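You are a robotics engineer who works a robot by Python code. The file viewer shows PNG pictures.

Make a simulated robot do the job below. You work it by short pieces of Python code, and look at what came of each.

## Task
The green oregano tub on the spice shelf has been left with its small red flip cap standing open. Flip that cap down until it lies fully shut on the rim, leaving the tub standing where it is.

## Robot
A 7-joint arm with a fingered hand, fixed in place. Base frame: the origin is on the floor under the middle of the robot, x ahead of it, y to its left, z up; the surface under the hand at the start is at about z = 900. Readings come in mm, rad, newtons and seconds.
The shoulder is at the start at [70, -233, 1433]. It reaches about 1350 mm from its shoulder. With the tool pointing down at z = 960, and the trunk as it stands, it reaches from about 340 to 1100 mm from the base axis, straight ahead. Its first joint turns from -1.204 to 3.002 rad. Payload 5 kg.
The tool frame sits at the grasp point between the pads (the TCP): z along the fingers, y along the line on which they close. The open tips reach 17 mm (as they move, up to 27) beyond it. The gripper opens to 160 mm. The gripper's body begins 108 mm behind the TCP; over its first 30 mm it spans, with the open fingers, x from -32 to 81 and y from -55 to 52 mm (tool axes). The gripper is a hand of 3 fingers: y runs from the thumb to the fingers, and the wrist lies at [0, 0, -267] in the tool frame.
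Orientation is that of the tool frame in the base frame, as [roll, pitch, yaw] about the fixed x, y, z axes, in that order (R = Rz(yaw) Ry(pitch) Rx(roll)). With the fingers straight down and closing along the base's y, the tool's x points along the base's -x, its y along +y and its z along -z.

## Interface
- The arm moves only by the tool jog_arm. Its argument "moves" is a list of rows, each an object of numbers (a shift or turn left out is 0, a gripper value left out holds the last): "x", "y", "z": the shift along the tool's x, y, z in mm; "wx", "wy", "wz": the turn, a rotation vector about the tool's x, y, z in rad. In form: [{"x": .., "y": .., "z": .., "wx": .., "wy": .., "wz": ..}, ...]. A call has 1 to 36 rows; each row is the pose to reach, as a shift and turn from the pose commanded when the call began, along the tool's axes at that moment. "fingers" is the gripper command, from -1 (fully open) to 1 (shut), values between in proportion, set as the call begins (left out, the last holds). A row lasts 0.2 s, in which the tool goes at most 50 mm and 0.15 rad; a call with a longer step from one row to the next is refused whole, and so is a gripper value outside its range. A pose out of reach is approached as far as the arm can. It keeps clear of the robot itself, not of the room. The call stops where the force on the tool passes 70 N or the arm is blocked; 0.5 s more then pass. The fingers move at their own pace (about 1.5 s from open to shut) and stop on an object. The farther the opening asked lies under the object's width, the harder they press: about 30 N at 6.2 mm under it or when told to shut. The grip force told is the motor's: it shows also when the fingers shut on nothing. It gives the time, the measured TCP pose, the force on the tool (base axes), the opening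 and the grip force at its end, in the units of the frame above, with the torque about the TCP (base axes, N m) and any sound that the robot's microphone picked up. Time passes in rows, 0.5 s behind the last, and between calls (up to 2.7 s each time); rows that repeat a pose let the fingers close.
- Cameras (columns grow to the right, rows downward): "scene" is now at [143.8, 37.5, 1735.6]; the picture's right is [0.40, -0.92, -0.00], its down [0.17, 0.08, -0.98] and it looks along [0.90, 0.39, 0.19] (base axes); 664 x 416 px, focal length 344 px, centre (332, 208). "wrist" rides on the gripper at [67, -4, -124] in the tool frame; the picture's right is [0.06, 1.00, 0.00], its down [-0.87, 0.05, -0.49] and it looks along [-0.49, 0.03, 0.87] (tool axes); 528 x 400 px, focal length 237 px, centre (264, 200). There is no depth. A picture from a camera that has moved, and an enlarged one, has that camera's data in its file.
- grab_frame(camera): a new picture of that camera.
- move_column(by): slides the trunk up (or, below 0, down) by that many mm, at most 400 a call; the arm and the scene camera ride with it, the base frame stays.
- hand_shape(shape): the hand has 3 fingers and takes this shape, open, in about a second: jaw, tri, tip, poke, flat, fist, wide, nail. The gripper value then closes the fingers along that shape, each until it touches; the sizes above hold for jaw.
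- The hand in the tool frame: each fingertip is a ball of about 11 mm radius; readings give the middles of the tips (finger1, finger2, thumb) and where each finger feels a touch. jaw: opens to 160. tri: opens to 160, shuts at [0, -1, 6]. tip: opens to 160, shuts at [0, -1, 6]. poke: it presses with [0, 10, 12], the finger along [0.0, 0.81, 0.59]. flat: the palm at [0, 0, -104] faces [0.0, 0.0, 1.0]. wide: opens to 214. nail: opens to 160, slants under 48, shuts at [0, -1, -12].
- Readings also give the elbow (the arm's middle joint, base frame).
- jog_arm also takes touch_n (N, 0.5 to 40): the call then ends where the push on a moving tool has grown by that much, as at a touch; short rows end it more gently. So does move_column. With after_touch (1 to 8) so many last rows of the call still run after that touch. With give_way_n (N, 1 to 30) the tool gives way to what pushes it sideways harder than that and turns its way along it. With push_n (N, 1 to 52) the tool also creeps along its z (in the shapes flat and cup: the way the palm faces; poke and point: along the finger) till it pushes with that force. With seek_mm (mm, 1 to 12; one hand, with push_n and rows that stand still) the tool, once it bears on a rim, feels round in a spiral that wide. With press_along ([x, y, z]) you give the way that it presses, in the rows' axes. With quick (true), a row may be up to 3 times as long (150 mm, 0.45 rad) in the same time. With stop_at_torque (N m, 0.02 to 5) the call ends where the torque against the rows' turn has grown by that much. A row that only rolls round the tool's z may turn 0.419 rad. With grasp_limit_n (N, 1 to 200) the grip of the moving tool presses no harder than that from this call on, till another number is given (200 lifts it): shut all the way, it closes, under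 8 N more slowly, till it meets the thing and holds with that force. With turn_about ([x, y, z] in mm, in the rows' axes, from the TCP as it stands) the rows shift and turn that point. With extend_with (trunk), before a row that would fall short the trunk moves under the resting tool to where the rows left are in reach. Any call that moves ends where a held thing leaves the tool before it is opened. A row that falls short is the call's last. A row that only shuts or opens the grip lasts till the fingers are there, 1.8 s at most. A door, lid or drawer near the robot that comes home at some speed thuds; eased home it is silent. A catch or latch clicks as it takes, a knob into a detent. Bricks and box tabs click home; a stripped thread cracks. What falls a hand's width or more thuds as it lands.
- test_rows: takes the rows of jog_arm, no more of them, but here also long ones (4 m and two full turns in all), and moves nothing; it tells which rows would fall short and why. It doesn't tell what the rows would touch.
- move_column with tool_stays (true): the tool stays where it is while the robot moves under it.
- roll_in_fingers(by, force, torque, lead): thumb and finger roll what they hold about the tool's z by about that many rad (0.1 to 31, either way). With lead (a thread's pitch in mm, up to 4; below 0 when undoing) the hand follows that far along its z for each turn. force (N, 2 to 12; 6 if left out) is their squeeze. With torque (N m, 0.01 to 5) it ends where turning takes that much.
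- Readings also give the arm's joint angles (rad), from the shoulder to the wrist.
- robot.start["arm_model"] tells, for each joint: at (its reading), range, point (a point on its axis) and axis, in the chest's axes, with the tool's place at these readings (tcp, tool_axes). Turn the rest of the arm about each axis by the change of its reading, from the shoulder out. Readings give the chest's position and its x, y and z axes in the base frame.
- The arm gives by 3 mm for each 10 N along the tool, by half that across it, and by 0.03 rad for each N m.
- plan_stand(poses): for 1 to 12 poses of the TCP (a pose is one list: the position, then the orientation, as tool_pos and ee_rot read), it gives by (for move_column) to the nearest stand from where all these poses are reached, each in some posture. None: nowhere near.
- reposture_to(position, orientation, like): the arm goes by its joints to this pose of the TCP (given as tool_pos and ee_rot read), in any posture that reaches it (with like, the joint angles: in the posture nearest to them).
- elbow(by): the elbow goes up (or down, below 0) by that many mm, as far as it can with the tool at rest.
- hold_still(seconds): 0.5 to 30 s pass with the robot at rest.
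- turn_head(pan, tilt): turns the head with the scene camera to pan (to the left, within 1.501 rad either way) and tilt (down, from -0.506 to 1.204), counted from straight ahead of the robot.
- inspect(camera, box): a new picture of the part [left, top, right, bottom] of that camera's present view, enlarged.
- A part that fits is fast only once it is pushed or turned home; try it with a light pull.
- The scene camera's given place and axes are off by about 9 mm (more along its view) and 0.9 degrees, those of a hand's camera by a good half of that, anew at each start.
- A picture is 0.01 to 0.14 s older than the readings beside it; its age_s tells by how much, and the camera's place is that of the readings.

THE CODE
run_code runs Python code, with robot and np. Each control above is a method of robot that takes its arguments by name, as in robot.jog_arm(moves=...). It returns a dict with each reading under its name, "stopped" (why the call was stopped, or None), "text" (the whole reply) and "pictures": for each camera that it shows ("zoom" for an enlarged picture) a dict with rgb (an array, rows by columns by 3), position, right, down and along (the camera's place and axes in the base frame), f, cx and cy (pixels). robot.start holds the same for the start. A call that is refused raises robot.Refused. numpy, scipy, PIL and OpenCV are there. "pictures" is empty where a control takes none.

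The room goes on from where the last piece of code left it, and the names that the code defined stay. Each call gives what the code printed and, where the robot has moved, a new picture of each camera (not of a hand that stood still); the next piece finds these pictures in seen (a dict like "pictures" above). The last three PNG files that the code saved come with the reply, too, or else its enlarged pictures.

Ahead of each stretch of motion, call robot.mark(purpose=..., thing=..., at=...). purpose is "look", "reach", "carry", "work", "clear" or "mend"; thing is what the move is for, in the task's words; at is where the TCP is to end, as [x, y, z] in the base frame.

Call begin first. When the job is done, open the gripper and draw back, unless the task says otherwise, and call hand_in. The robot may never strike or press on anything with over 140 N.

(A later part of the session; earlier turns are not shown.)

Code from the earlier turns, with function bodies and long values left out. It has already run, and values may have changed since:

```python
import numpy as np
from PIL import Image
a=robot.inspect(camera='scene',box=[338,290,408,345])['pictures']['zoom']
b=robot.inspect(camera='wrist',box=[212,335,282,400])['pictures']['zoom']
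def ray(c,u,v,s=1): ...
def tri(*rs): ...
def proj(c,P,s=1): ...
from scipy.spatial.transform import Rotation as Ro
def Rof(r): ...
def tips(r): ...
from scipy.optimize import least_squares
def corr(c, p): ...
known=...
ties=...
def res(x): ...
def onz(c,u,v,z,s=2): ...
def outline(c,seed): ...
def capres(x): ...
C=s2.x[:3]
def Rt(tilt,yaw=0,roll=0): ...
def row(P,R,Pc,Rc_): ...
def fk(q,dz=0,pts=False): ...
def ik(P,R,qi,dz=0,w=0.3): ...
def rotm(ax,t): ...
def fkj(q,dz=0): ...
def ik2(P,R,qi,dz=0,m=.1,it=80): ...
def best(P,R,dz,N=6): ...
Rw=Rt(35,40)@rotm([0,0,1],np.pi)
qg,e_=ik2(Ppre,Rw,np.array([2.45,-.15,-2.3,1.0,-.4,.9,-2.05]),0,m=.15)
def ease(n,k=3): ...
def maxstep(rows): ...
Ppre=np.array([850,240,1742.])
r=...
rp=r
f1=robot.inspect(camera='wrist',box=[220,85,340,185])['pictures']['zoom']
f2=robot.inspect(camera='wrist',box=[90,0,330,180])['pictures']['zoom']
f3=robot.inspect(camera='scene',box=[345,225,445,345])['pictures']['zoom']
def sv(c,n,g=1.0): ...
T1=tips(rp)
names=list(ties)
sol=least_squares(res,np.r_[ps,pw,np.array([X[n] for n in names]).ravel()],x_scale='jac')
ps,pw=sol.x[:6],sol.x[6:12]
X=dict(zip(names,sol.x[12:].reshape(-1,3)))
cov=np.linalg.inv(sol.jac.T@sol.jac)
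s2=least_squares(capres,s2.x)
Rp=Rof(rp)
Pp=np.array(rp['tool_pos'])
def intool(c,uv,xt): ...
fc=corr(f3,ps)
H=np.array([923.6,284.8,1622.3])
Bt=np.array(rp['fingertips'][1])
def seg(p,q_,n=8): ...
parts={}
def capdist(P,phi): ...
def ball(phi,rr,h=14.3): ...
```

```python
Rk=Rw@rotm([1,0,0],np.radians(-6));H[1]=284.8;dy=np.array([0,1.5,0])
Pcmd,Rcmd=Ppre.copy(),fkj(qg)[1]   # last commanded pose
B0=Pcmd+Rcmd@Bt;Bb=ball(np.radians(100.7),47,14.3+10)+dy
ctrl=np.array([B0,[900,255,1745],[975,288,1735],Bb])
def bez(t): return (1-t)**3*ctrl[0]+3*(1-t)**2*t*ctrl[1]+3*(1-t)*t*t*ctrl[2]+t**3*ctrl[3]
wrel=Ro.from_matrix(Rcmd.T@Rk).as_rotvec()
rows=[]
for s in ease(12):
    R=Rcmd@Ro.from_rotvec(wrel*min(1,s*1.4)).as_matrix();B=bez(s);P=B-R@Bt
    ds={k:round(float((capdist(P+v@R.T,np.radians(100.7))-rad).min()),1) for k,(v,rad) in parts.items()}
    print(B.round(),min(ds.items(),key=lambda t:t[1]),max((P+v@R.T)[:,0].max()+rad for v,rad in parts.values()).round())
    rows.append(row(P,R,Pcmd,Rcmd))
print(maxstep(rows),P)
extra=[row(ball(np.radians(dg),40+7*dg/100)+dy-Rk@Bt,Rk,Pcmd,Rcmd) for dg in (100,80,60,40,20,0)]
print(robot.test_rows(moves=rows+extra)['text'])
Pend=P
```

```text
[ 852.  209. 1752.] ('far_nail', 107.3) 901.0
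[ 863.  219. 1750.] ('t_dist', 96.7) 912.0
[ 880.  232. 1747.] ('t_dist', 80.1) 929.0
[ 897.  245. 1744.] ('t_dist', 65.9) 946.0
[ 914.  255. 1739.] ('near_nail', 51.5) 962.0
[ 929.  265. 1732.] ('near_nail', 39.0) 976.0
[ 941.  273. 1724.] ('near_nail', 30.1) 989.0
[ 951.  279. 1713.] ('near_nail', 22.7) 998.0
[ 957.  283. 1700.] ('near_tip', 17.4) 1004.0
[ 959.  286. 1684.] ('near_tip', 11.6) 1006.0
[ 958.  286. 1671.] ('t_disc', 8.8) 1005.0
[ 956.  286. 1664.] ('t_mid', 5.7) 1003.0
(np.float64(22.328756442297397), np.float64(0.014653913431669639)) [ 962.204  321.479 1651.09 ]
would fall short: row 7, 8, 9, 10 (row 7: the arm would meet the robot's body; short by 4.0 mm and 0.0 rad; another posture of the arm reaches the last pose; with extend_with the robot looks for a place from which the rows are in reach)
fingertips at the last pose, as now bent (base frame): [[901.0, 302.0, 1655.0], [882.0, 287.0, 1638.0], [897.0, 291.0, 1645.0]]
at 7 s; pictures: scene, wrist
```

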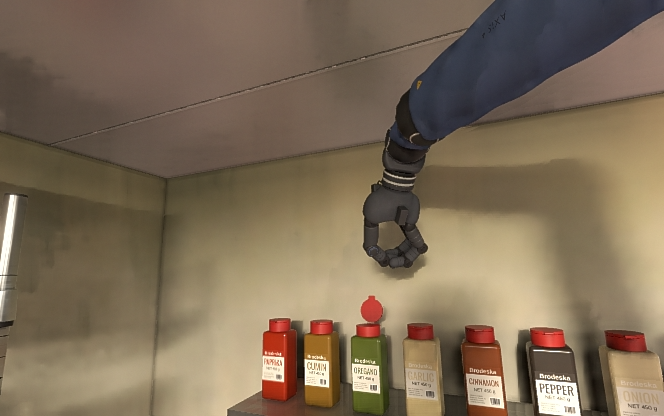

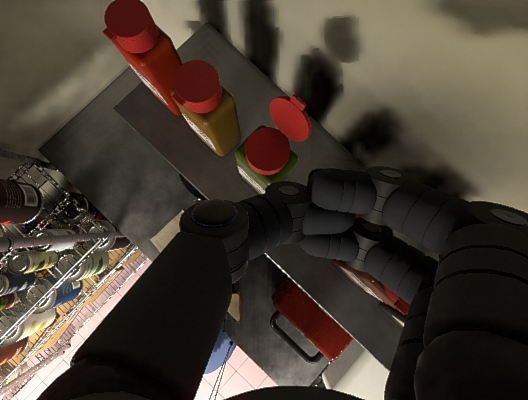

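```python
def plan(Rk,dy,top=1728):
    Bb=ball(np.radians(100.7),48,14.3+11)+dy
    ctrl=np.array([B0,[895,250,top+6],[978,288,top],Bb])
    wrel=Ro.from_matrix(Rcmd.T@Rk).as_rotvec();rows=[];cl=[]
    for t in ease(12):
        B=(1-t)**3*ctrl[0]+3*(1-t)**2*t*ctrl[1]+3*(1-t)*t*t*ctrl[2]+t**3*ctrl[3]
        R=Rcmd@Ro.from_rotvec(wrel*min(1,t*1.6)).as_matrix();P=B-R@Bt
        cl.append(min(float((capdist(P+v@R.T,np.radians(100.7))-rad).min()) for v,rad in parts.values()))
        rows.append(row(P,R,Pcmd,Rcmd))
    return rows,np.round(cl),P
for tilt,yaw,roll in [(35,40,0),(38,40,0),(40,40,0),(40,40,5),(42,40,5),(38,45,5),(40,45,5),(43,42,6)]:
    Rk=Rt(tilt,yaw)@rotm([0,0,1],np.pi)@rotm([1,0,0],np.radians(-roll))
    rows,cl,P=plan(Rk,dy)
    extra=[row(ball(np.radians(dg),40+8*dg/100)+dy-Rk@Bt,Rk,Pcmd,Rcmd) for dg in (100,80,60,40,20,0)]
    print(tilt,yaw,roll,cl[-6:],robot.test_rows(moves=rows+extra)['text'].split('\n')[0][:110])
    for deg in (100.7,60,20,0):
        phi=np.radians(deg);B=ball(phi,40+8*deg/100)+dy;P=B-Rk@Bt
        ds={k:round(float((capdist(P+v@Rk.T,phi)-rad).min()),1) for k,(v,rad) in parts.items()}
        print('    ',deg,sorted(ds.items(),key=lambda t:t[1])[:3])
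```

```text
35 40 0 [25. 19. 16. 13.  9.  6.] every row is in reach
     100.7 [('near_tip', -0.1), ('t_mid', 0.9), ('t_disc', 1.7)]
     60 [('near_tip', -0.1), ('near_nail', 0.9), ('t_disc', 1.8)]
     20 [('near_nail', -2.4), ('near_tip', -0.1), ('near_dist', 1.3)]
     0 [('near_disc', -2.2), ('near_nail', -1.9), ('near_tip', -0.1)]
38 40 0 [25. 19. 16. 13.  8.  6.] every row is in reach
     100.7 [('near_tip', -0.0), ('t_mid', 1.0), ('t_disc', 1.4)]
     60 [('near_tip', -0.1), ('near_nail', 1.4), ('near_dist', 2.3)]
     20 [('near_nail', -2.1), ('near_tip', -0.1), ('near_dist', 1.3)]
     0 [('near_disc', -2.5), ('near_nail', -1.8), ('near_tip', -0.1)]
40 40 0 [25. 20. 16. 13.  8.  6.] every row is in reach
     100.7 [('near_tip', -0.0), ('t_mid', 1.0), ('t_disc', 1.1)]
     60 [('near_tip', -0.1), ('near_nail', 1.7), ('near_dist', 2.3)]
     20 [('near_nail', -1.8), ('near_tip', -0.1), ('near_dist', 1.3)]
     0 [('near_disc', -2.5), ('near_nail', -1.6), ('near_tip', -0.1)]
40 40 5 [25. 20. 16. 13.  9.  6.] every row is in reach
     100.7 [('near_tip', -0.0), ('t_mid', 1.1), ('near_dist', 2.0)]
     60 [('near_tip', -0.1), ('near_dist', 2.2), ('near_nail', 2.3)]
     20 [('near_nail', -2.0), ('near_tip', -0.1), ('near_dist', 1.4)]
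     0 [('near_nail', -2.2), ('near_disc', -1.0), ('near_tip', -0.1)]
42 40 5 [25. 20. 16. 13.  8.  6.] every row is in reach
     100.7 [('near_tip', -0.0), ('t_mid', 1.1), ('near_dist', 1.9)]
     60 [('near_tip', -0.1), ('near_dist', 2.2), ('near_nail', 2.7)]
     20 [('near_nail', -1.7), ('near_tip', -0.1), ('near_dist', 1.4)]
     0 [('near_nail', -2.0), ('near_disc', -1.2), ('near_tip', -0.1)]
38 45 5 [24. 19. 16. 13.  8.  5.] every row is in reach
     100.7 [('t_mid', -0.3), ('near_tip', -0.0), ('t_dist', 1.0)]
     60 [('near_tip', -0.1), ('t_disc', 1.1), ('near_nail', 1.3)]
     20 [('near_nail', -2.5), ('near_tip', -0.1), ('near_dist', 1.6)]
     0 [('near_nail', -2.3), ('near_disc', -0.8), ('near_tip', -0.1)]
40 45 5 [25. 19. 16. 13.  7.  4.] every row is in reach
     100.7 [('t_mid', -0.2), ('near_tip', -0.0), ('t_dist', 1.1)]
     60 [('near_tip', -0.1), ('near_nail', 1.7), ('t_disc', 1.7)]
     20 [('near_nail', -2.3), ('near_tip', -0.1), ('near_dist', 1.5)]
     0 [('near_nail', -2.2), ('near_disc', -1.0), ('near_tip', -0.1)]
43 42 6 [25. 20. 16. 13.  8.  6.] every row is in reach
     100.7 [('near_tip', -0.0), ('t_mid', 0.7), ('t_disc', 1.6)]
     60 [('near_tip', -0.1), ('near_dist', 2.3), ('near_nail', 2.7)]
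     20 [('near_nail', -1.7), ('near_tip', -0.1), ('near_dist', 1.5)]
     0 [('near_nail', -2.0), ('near_disc', -1.0), ('near_tip', -0.1)]
at 7 s; pictures: scene, wrist
```

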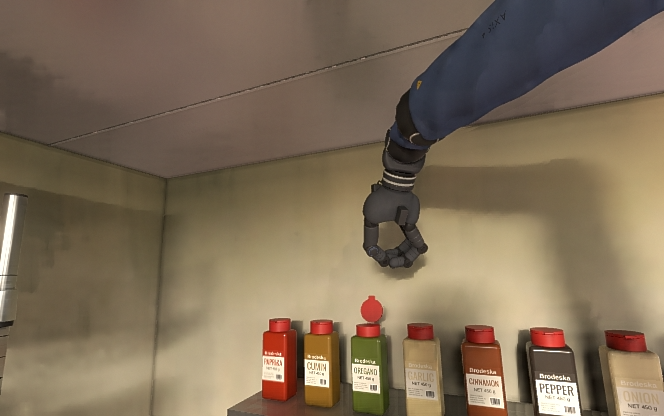

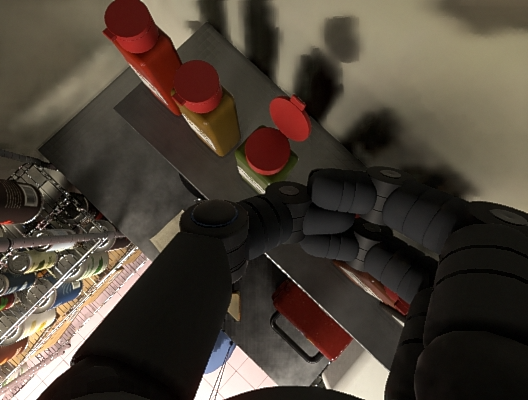

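```python
Rk=Rt(42,40)@rotm([0,0,1],np.pi)@rotm([1,0,0],np.radians(-5))
rows,cl,P=plan(Rk,dy)
robot.mark(purpose='reach',thing='red flip cap of the oregano tub',at=P.tolist())
r=robot.jog_arm(moves=rows);print(r['text'])
Pcmd,Rcmd=P,Rk
print('cmd',Pcmd,'ball want',Pcmd+Rk@Bt,'is',tips(r)[1],'rot err',Ro.from_matrix(Rk.T@Rof(r)).as_rotvec())
g1=robot.inspect(camera='scene',box=[335,265,425,345])['pictures']['zoom'];sv(g1,'g1.png',.8)
g2=robot.inspect(camera='wrist',box=[180,150,420,330])['pictures']['zoom'];sv(g2,'g2.png',.6)
print(proj(corr(g1,ps),[tips(r)[1],X['tab'],X['rim']],2))
```

```text
t: 10.9
tool_pos: [961.9, 321.3, 1656.0]
ee_rot: [3.053, -0.738, 0.697]
force: [-0.4, 0.1, -0.1]
ft_torque: [0.02, 0.0, 0.03]
gripper_width: 0.0
finger_force: 0.0
shape: poke
fingertips: [[14.8, 25.5, -22.5], [-14.9, 25.7, -23.6], [0.5, 31.6, -20.4]]
joint angles: [2.473, -0.164, -2.208, 1.026, -0.648, 0.618, -2.185]
elbow: [426.3, -111.8, 1851.0]
joints allow a turn about the tool's z of: [5.76, -1.047]
trunk travel left (down, up): [-823.0, 117.0]
chest position: [7.2, -0.2, 1431.5]
chest axes: [[1.0, 0.0, -0.0044], [0.0, 1.0, 0.0006], [0.0044, -0.0006, 1.0]]
head pan, tilt: [0.41, -0.19]
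cmd [ 963.919  322.53  1655.602] ball want [ 957.372  286.3   1664.768] is [ 955.24   285.062 1665.049] rot err [-0.002  0.005  0.001]
[[607.493 376.338]
 [578.098 314.764]
 [538.205 622.509]]
at 11 s; pictures: scene, wrist, g1.png, g2.png
```

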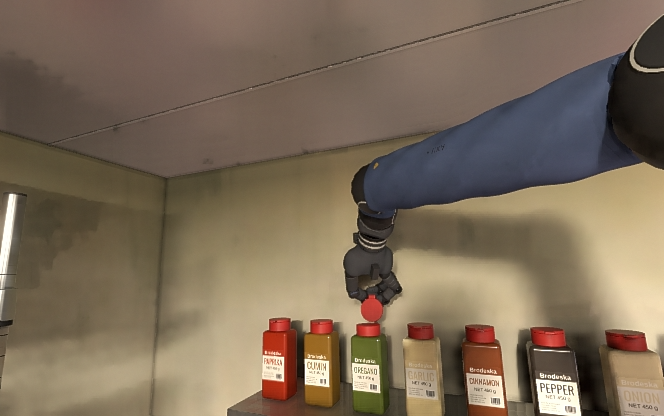

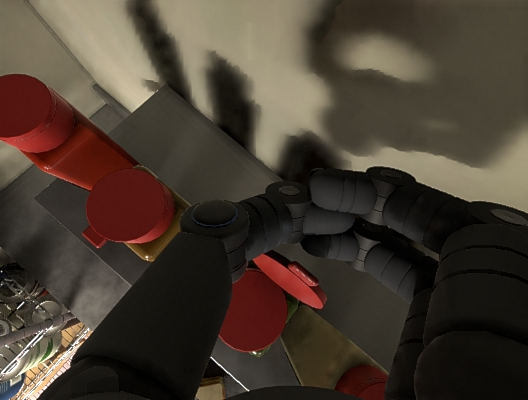

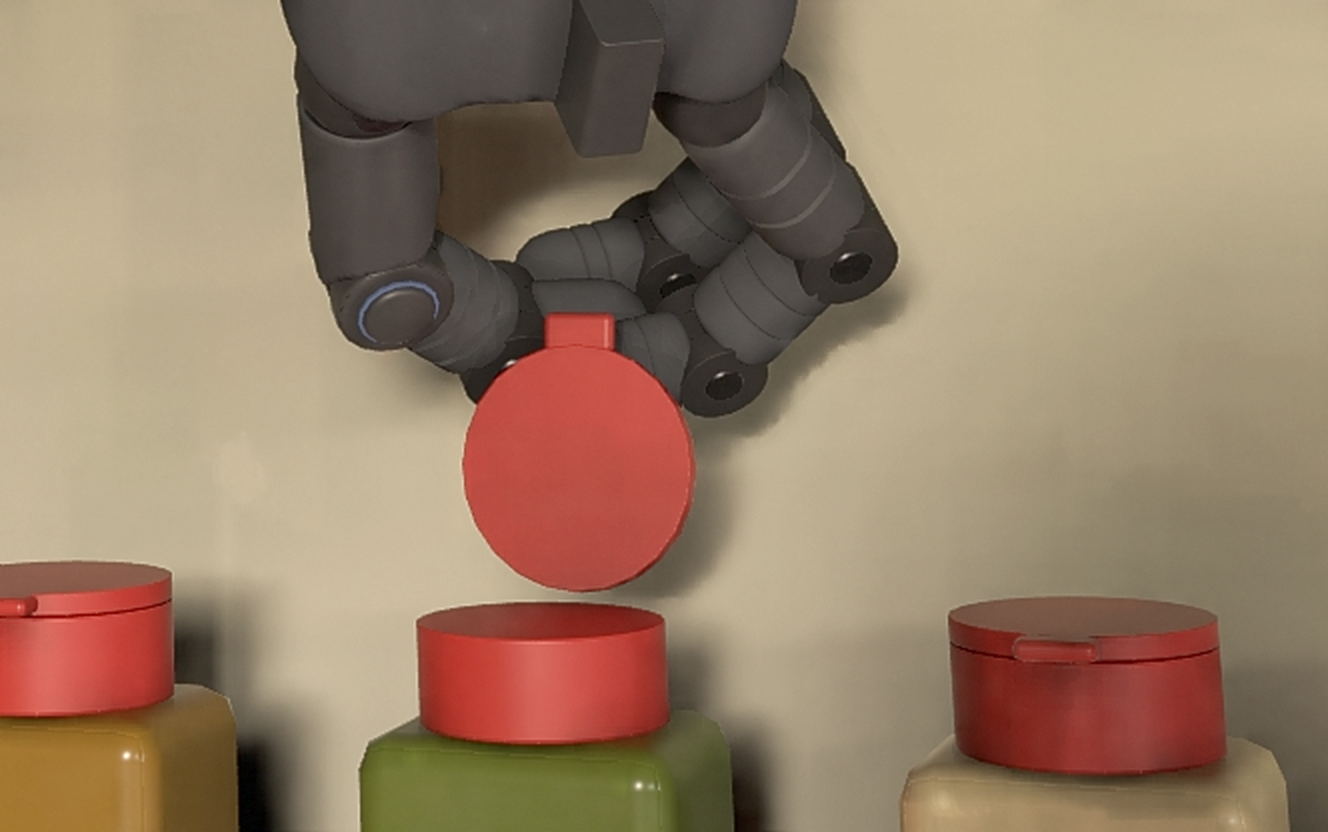

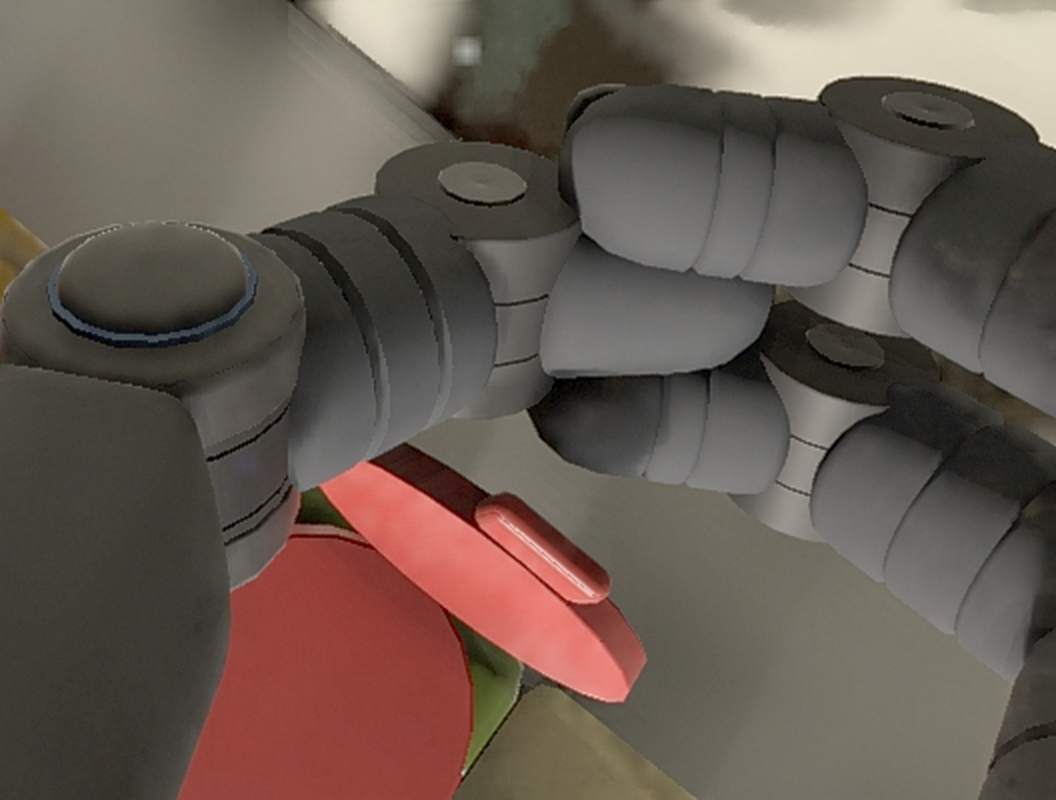

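```python
comp=np.array([1.5,1.0,0])
def tcp_at(deg,h=14.3): return ball(np.radians(deg),40+8*min(deg,100)/100,h)+dy+comp-Rk@Bt
degs=[106,101,96,90,83,76,69,63,58]
Ps=[tcp_at(dg) for dg in degs];rows=[row(p,Rk,Pcmd,Rcmd) for p in Ps]
print(np.array(Ps),maxstep(rows))
robot.mark(purpose='work',thing='red flip cap of the oregano tub',at=Ps[-1].tolist())
r=robot.jog_arm(moves=rows);print(r['text']);Pcmd=Ps[-1]
print('ball is',tips(r)[1],'want',ball(np.radians(58),44.6)+dy)
g1=robot.inspect(camera='scene',box=[325,280,425,416])['pictures']['zoom'];sv(g1,'g1.png',.8)
g2=robot.inspect(camera='wrist',box=[180,150,420,330])['pictures']['zoom'];sv(g2,'g2.png',.6)
print(proj(corr(g1,ps),[tips(r)[1],X['rim'],X['oTL'],X['oTR']],2))
```

```text
[[ 958.623  323.53  1655.333]
 [ 954.843  323.53  1657.524]
 [ 950.852  323.53  1659.058]
 [ 945.947  323.53  1660.334]
 [ 940.156  323.53  1661.169]
 [ 934.374  323.53  1661.305]
 [ 928.684  323.53  1660.755]
 [ 923.94   323.53  1659.757]
 [ 920.118  323.53  1658.569]] (np.float64(5.8504818872394), np.float64(0.0))
t: 13.2
tool_pos: [918.4, 323.7, 1660.3]
ee_rot: [3.053, -0.738, 0.697]
force: [-0.4, 0.8, 0.1]
ft_torque: [-0.01, -0.01, -0.02]
gripper_width: 0.0
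finger_force: 0.1
shape: poke
fingertips: [[14.8, 25.5, -22.5], [-14.9, 25.7, -23.6], [-0.1, 30.7, -20.5]]
joint angles: [2.525, -0.127, -2.162, 1.148, -0.665, 0.569, -2.138]
elbow: [406.9, -130.3, 1870.5]
joints allow a turn about the tool's z of: [5.585, -1.222]
trunk travel left (down, up): [-823.0, 117.0]
chest position: [6.8, -0.3, 1431.5]
chest axes: [[1.0, 0.0, -0.0042], [0.0, 1.0, 0.0007], [0.0042, -0.0007, 1.0]]
head pan, tilt: [0.41, -0.19]
ball is [ 911.74   287.462 1669.349] want [ 912.093  286.3   1667.701]
[[620.497 128.417]
 [620.84  274.921]
 [524.72  508.319]
 [688.594 522.992]]
at 13 s; pictures: scene, wrist, g1.png, g2.png
```

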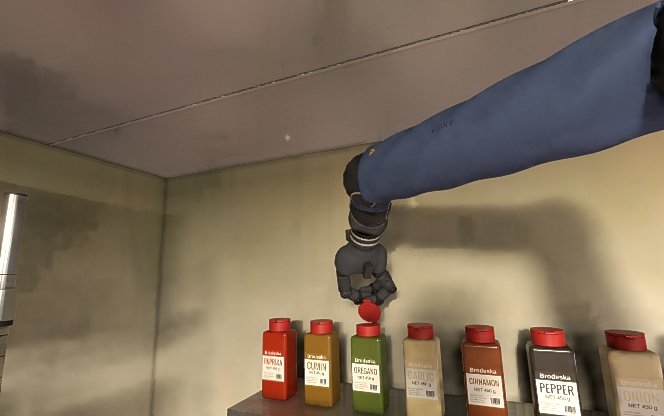

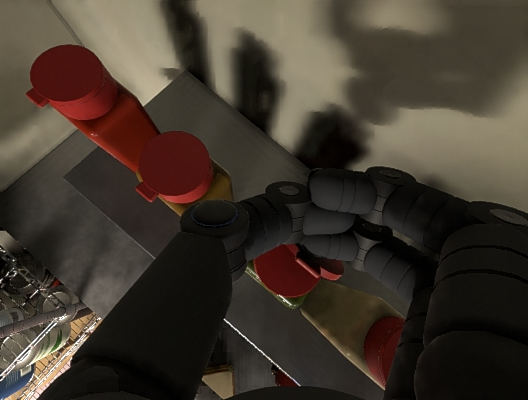

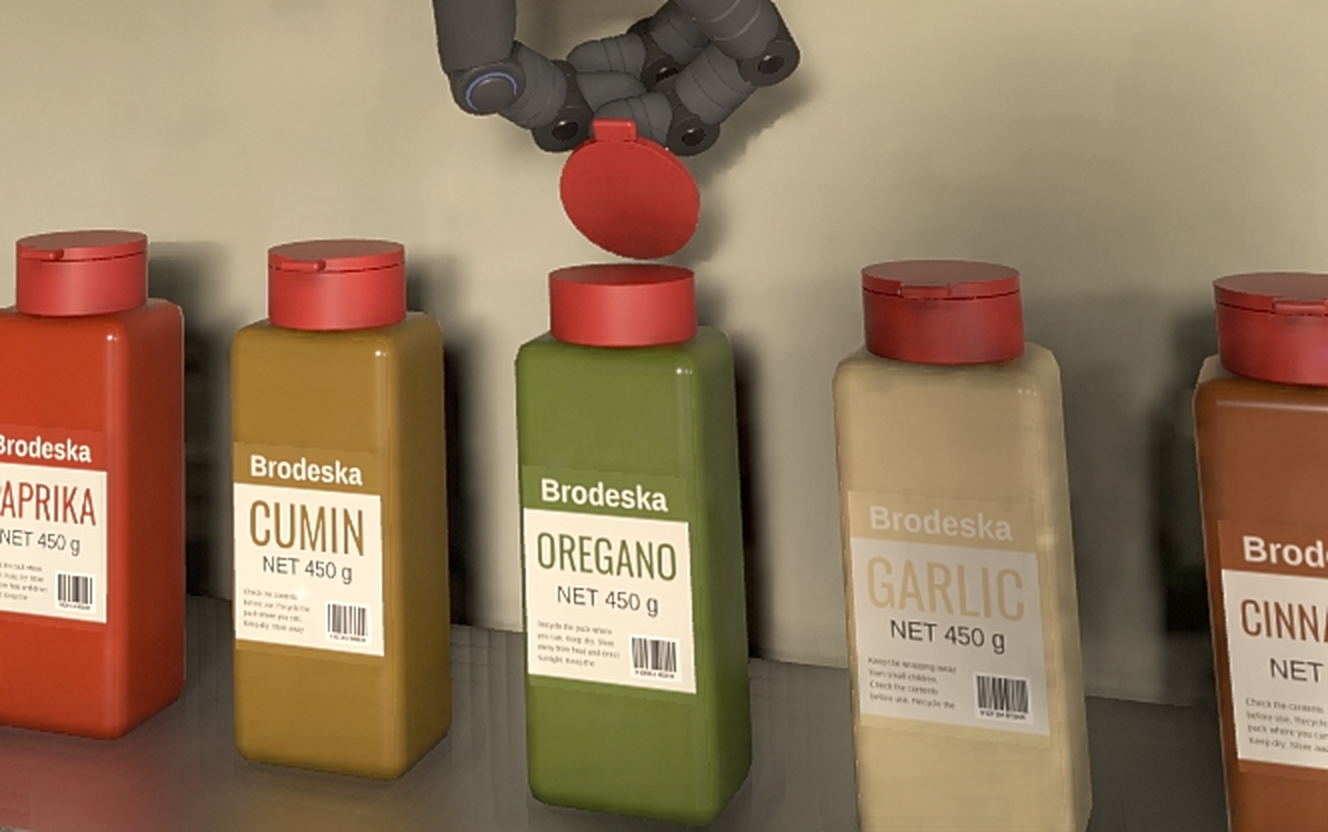

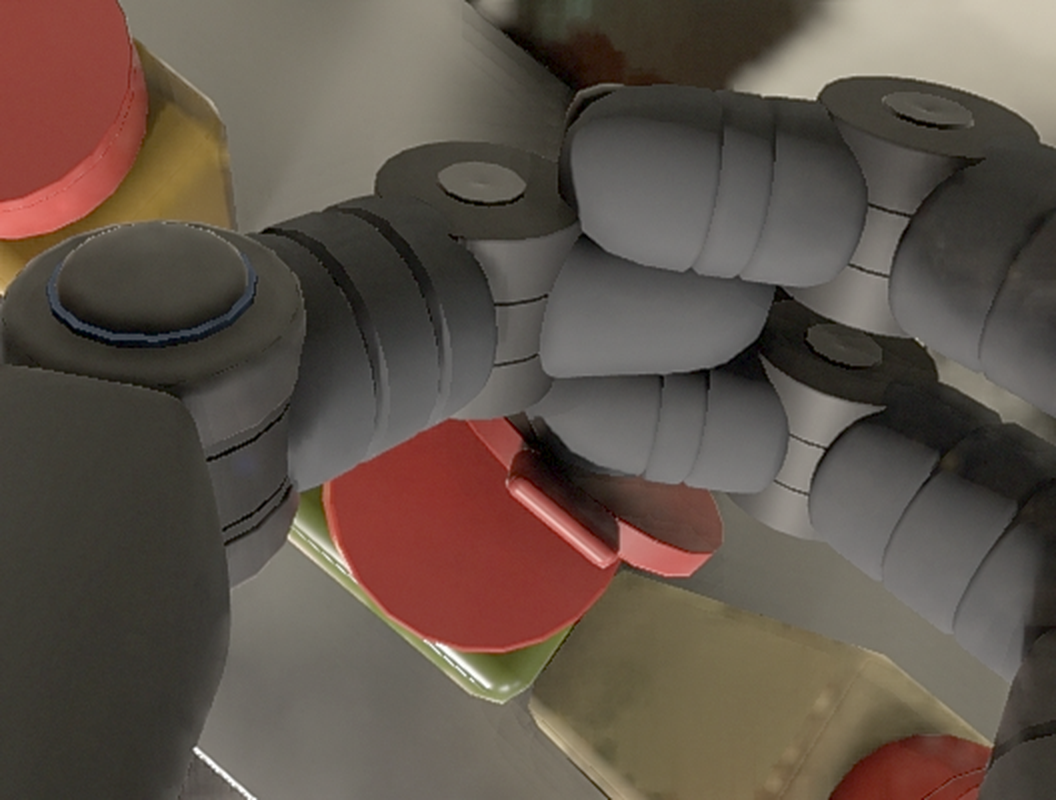

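```python
comp=np.array([1.8,0.3,-1.0])
Ps=[tcp_at(dg) for dg in (52,46,40,34,28,22,17,12,8)]
last=Ps[-1].copy()
for dz in (2.5,4.5,6,7.5,9,10.5,12): Ps.append(last+[-0.6,0,-dz])
rows=[row(p,Rk,Pcmd,Rcmd) for p in Ps]
print((np.array(Ps)+Rk@Bt).round(1))
robot.mark(purpose='work',thing='red flip cap of the oregano tub',at=Ps[-3].tolist())
r=robot.jog_arm(moves=rows,touch_n=10);print(r['text'])
print('ball is',tips(r)[1])
g1=robot.inspect(camera='scene',box=[335,295,435,350])['pictures']['zoom'];sv(g1,'g1.png',.8)
g2=robot.inspect(camera='wrist',box=[180,150,420,330])['pictures']['zoom'];sv(g2,'g2.png',.6)
print(proj(corr(g1,ps),[tips(r)[1],X['rim']],2))
```

```text
[[ 909.5  286.6 1664.9]
 [ 905.3  286.6 1662.7]
 [ 901.5  286.6 1660. ]
 [ 898.   286.6 1657. ]
 [ 894.8  286.6 1653.8]
 [ 892.   286.6 1650.2]
 [ 890.   286.6 1647.1]
 [ 888.3  286.6 1643.8]
 [ 887.1  286.6 1641.1]
 [ 886.5  286.6 1638.6]
 [ 886.5  286.6 1636.6]
 [ 886.5  286.6 1635.1]
 [ 886.5  286.6 1633.6]
 [ 886.5  286.6 1632.1]
 [ 886.5  286.6 1630.6]
 [ 886.5  286.6 1629.1]]
t: 17.0
tool_pos: [892.2, 322.2, 1628.4]
ee_rot: [3.051, -0.736, 0.698]
force: [-1.1, 1.2, 1.4]
ft_torque: [-0.06, 0.0, 0.04]
gripper_width: 0.0
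finger_force: 0.1
shape: poke
fingertips: [[14.8, 25.5, -22.5], [-14.9, 25.7, -23.6], [-0.3, 31.6, -19.8]]
joint angles: [2.536, -0.091, -2.135, 1.278, -0.667, 0.485, -2.094]
elbow: [404.1, -150.6, 1876.5]
joints allow a turn about the tool's z of: [5.585, -1.222]
trunk travel left (down, up): [-822.0, 118.0]
chest position: [6.7, -0.3, 1431.4]
chest axes: [[1.0, 0.0, -0.0041], [0.0, 1.0, 0.0007], [0.0041, -0.0007, 1.0]]
head pan, tilt: [0.41, -0.19]
stopped in row 16: the force on the tool changed by as much as was asked; the commanded pose now lies on the row's line, as far along as the tool got
ball is [ 885.532  285.986 1637.54 ]
[[403.649 346.568]
 [437.014 448.186]]
at 17 s; pictures: scene, wrist, g1.png, g2.png
```

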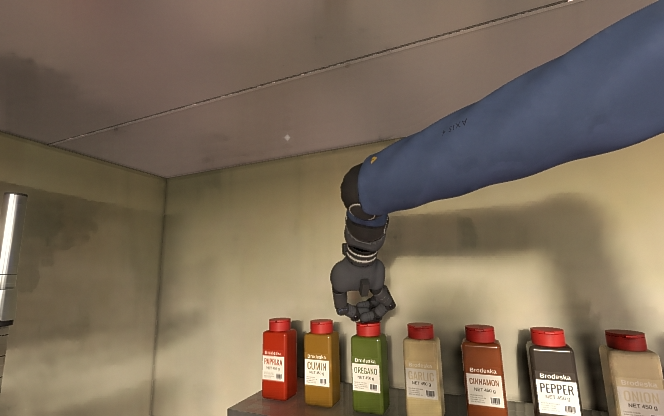

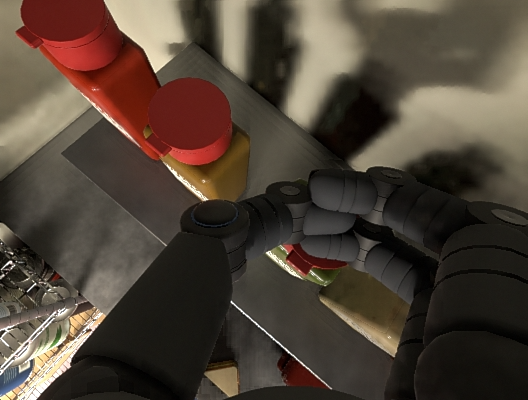

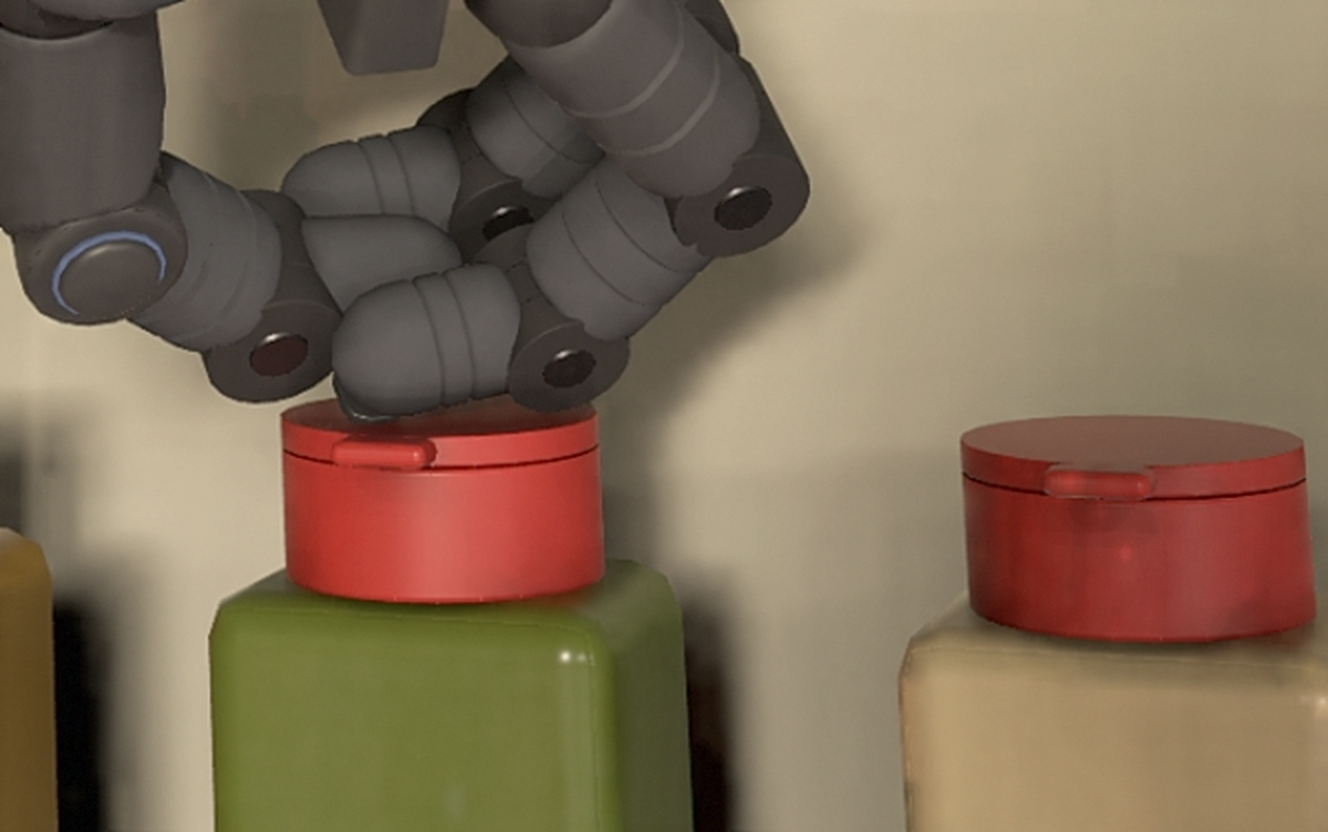

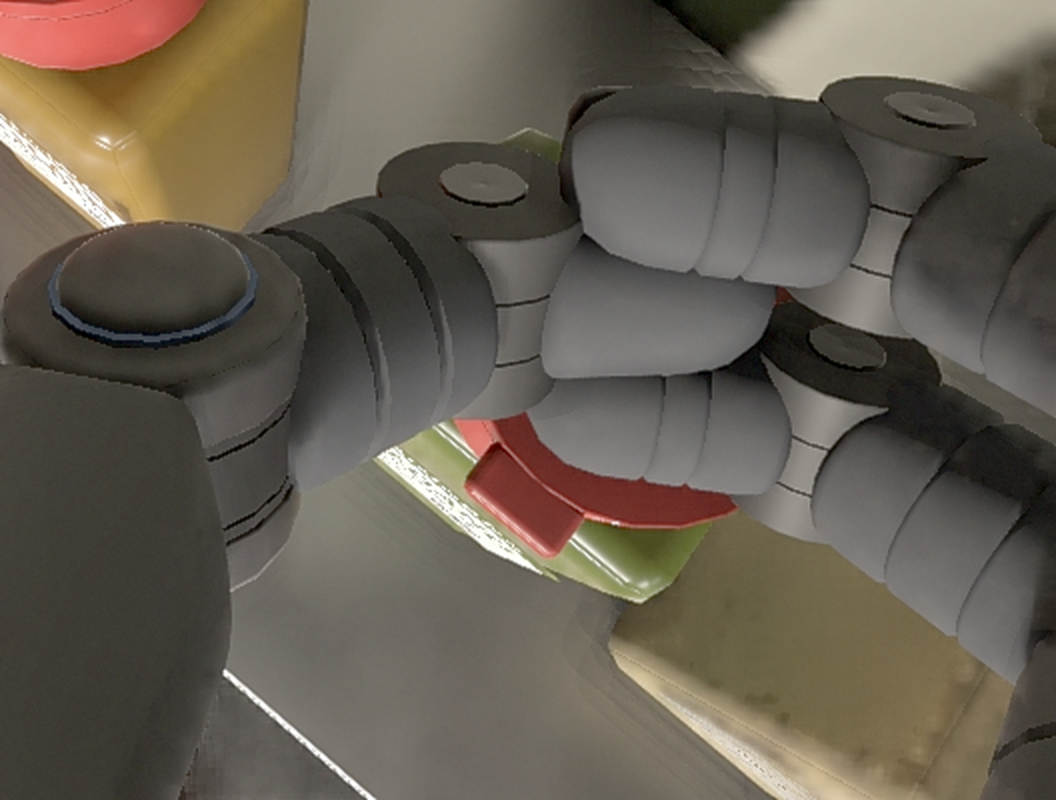

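```python
h1=robot.inspect(camera='scene',box=[348,312,390,340])['pictures']['zoom'];sv(h1,'h1.png',.8)
h2=robot.inspect(camera='scene',box=[301,311,343,339])['pictures']['zoom'];sv(h2,'h2.png',.8)
```

```text
at 17 s; pictures: h1.png, h2.png
```

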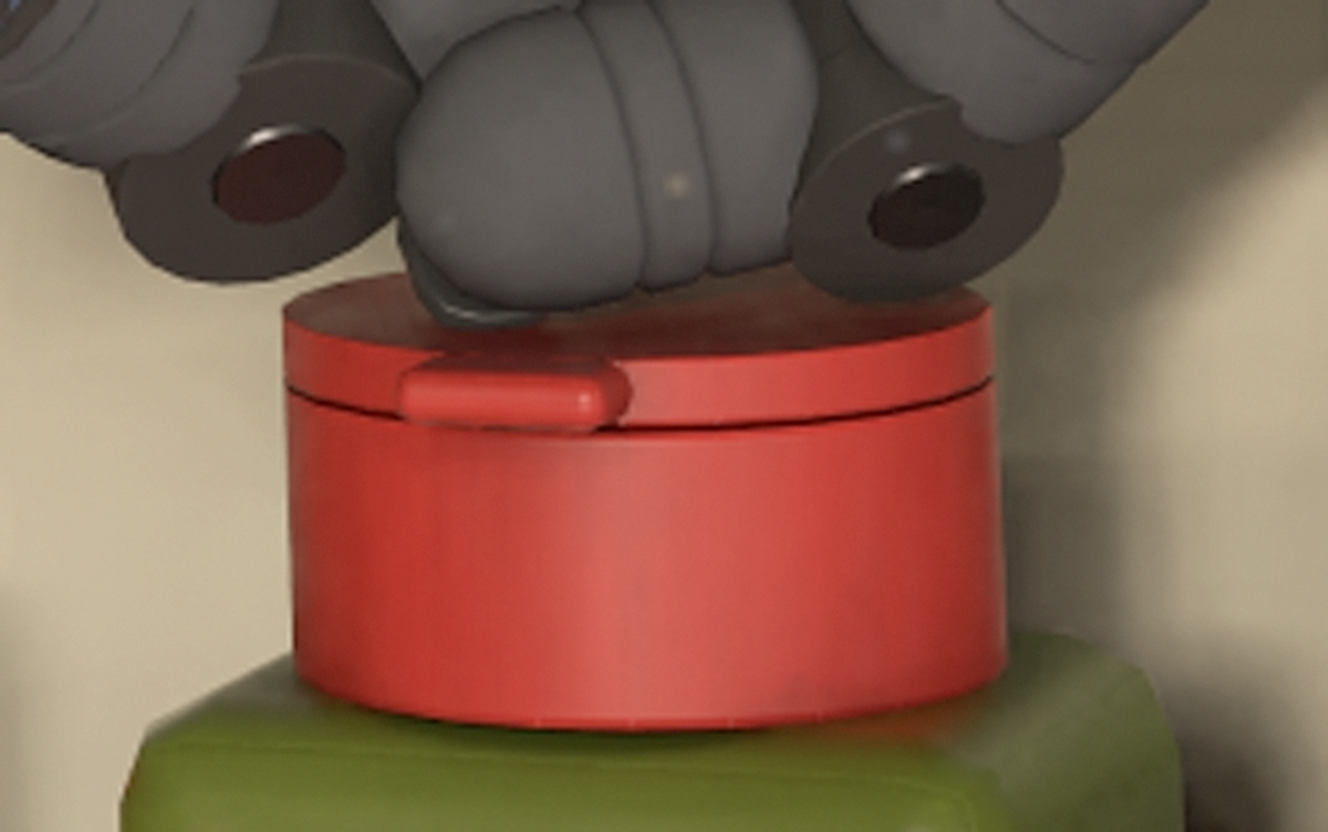

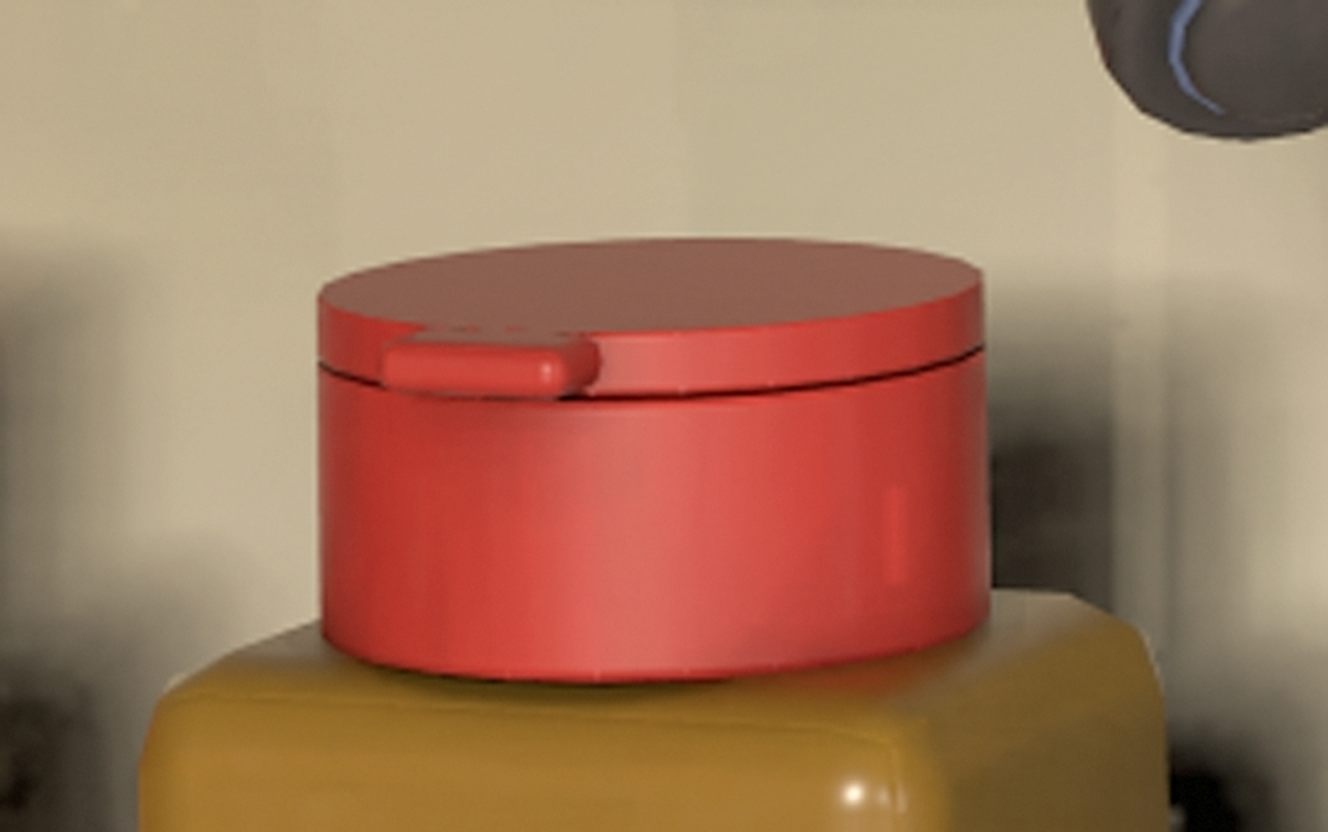

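```python
Pc=np.array(r['tool_pos']);Rc2=Rk
c_=np.array([Pc,Pc+[0,0,55],Pc+[-45,-30,85],Pc+[-135,-85,100]])
Ps=[(1-t)**3*c_[0]+3*(1-t)**2*t*c_[1]+3*(1-t)*t*t*c_[2]+t**3*c_[3] for t in ease(9)]
rows=[row(p,Rk,Pc,Rk) for p in Ps];t=robot.test_rows(moves=rows);print(t['text'],maxstep(rows))
if t['text'].startswith('every row'):
    robot.mark(purpose='clear',thing='red flip cap of the oregano tub',at=Ps[-1].tolist())
    r=robot.jog_arm(moves=rows);print(r['text'])
    h1=robot.inspect(camera='scene',box=[348,312,390,340])['pictures']['zoom'];sv(h1,'h1.png',.8)
    h2=robot.inspect(camera='scene',box=[220,340,420,416])['pictures']['zoom'];sv(h2,'h2.png')
```

```text
every row is in reach
fingertips at the last pose, as now bent (base frame): [[767.0, 216.0, 1756.0], [750.0, 202.0, 1736.0], [764.0, 205.0, 1744.0]] (np.float64(36.918192483876425), np.float64(0.0))
t: 20.0
tool_pos: [755.5, 240.2, 1728.1]
ee_rot: [3.054, -0.738, 0.697]
force: [-0.3, -0.2, 0.4]
ft_torque: [0.0, 0.02, 0.0]
gripper_width: 0.0
finger_force: 0.0
shape: poke
fingertips: [[14.8, 25.5, -22.5], [-14.9, 25.7, -23.6], [-0.3, 31.6, -19.8]]
joint angles: [2.735, 0.105, -2.023, 1.529, -0.768, 0.538, -2.053]
elbow: [306.2, -258.6, 1942.1]
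joints allow a turn about the tool's z of: [5.236, -1.222]
trunk travel left (down, up): [-822.0, 118.0]
chest position: [3.7, -1.8, 1431.0]
chest axes: [[1.0, 0.0, -0.0033], [0.0001, 1.0, 0.0015], [0.0033, -0.0015, 1.0]]
head pan, tilt: [0.41, -0.19]
at 20 s; pictures: scene, wrist, h1.png, h2.png
```

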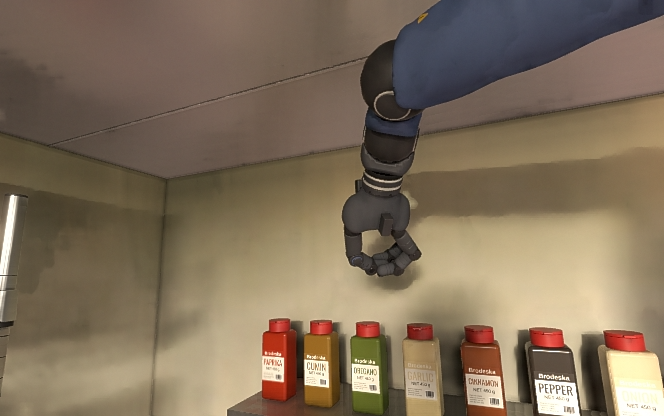

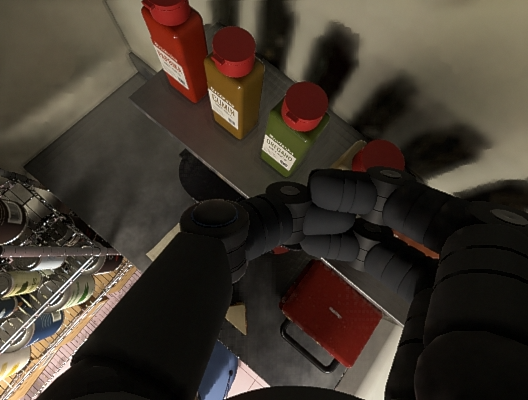

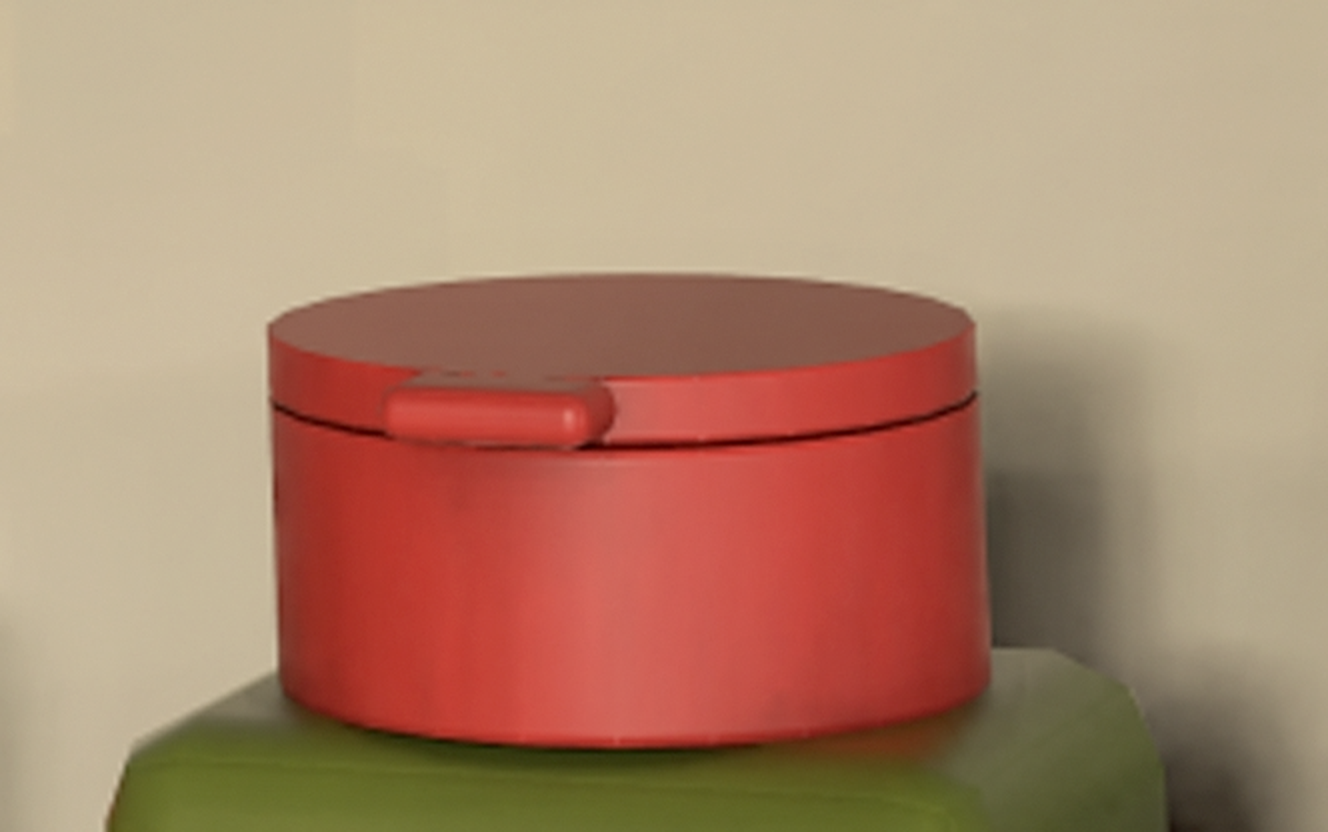

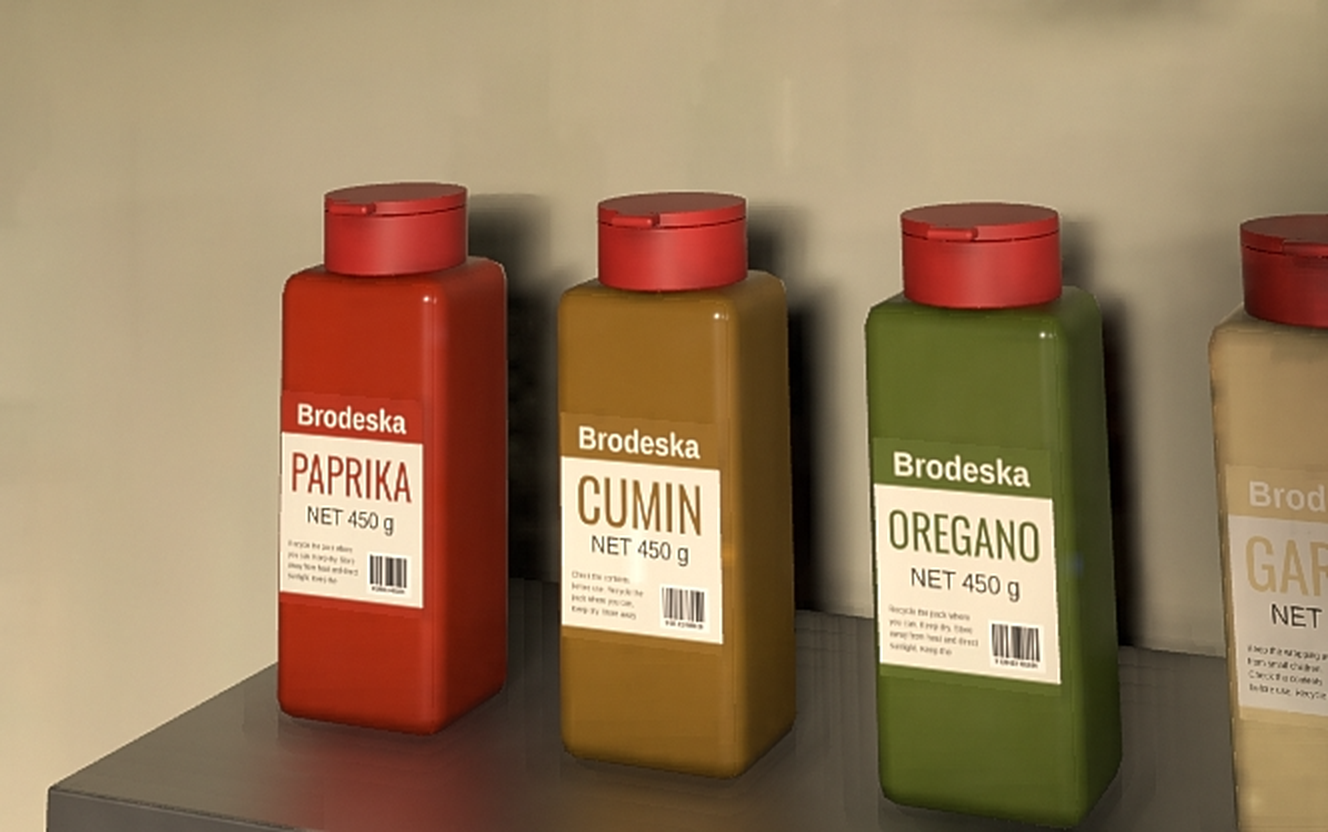

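```python
robot.mark(purpose='clear',thing='red flip cap of the oregano tub',at=list(r['tool_pos']))
r=robot.hand_shape(shape='jaw');print(r['text'])
h1=robot.inspect(camera='scene',box=[300,305,440,355])['pictures']['zoom'];sv(h1,'h1.png',.8)
```

```text
t: 20.9
tool_pos: [755.5, 240.2, 1728.1]
ee_rot: [3.054, -0.738, 0.697]
force: [0.7, 0.3, -0.2]
ft_torque: [0.0, 0.02, 0.0]
gripper_width: 158.8
finger_force: 0.0
shape: jaw
fingertips: [[14.9, 87.9, 6.4], [-14.7, 88.6, 6.7], [-0.1, -87.9, 6.9]]
joint angles: [2.735, 0.105, -2.023, 1.529, -0.768, 0.538, -2.053]
elbow: [306.2, -258.6, 1942.1]
trunk travel left (down, up): [-822.0, 118.0]
chest position: [3.7, -1.6, 1431.0]
chest axes: [[1.0, 0.0, -0.0034], [0.0, 1.0, 0.0014], [0.0034, -0.0014, 1.0]]
head pan, tilt: [0.41, -0.19]
at 21 s; pictures: scene, wrist, h1.png
```

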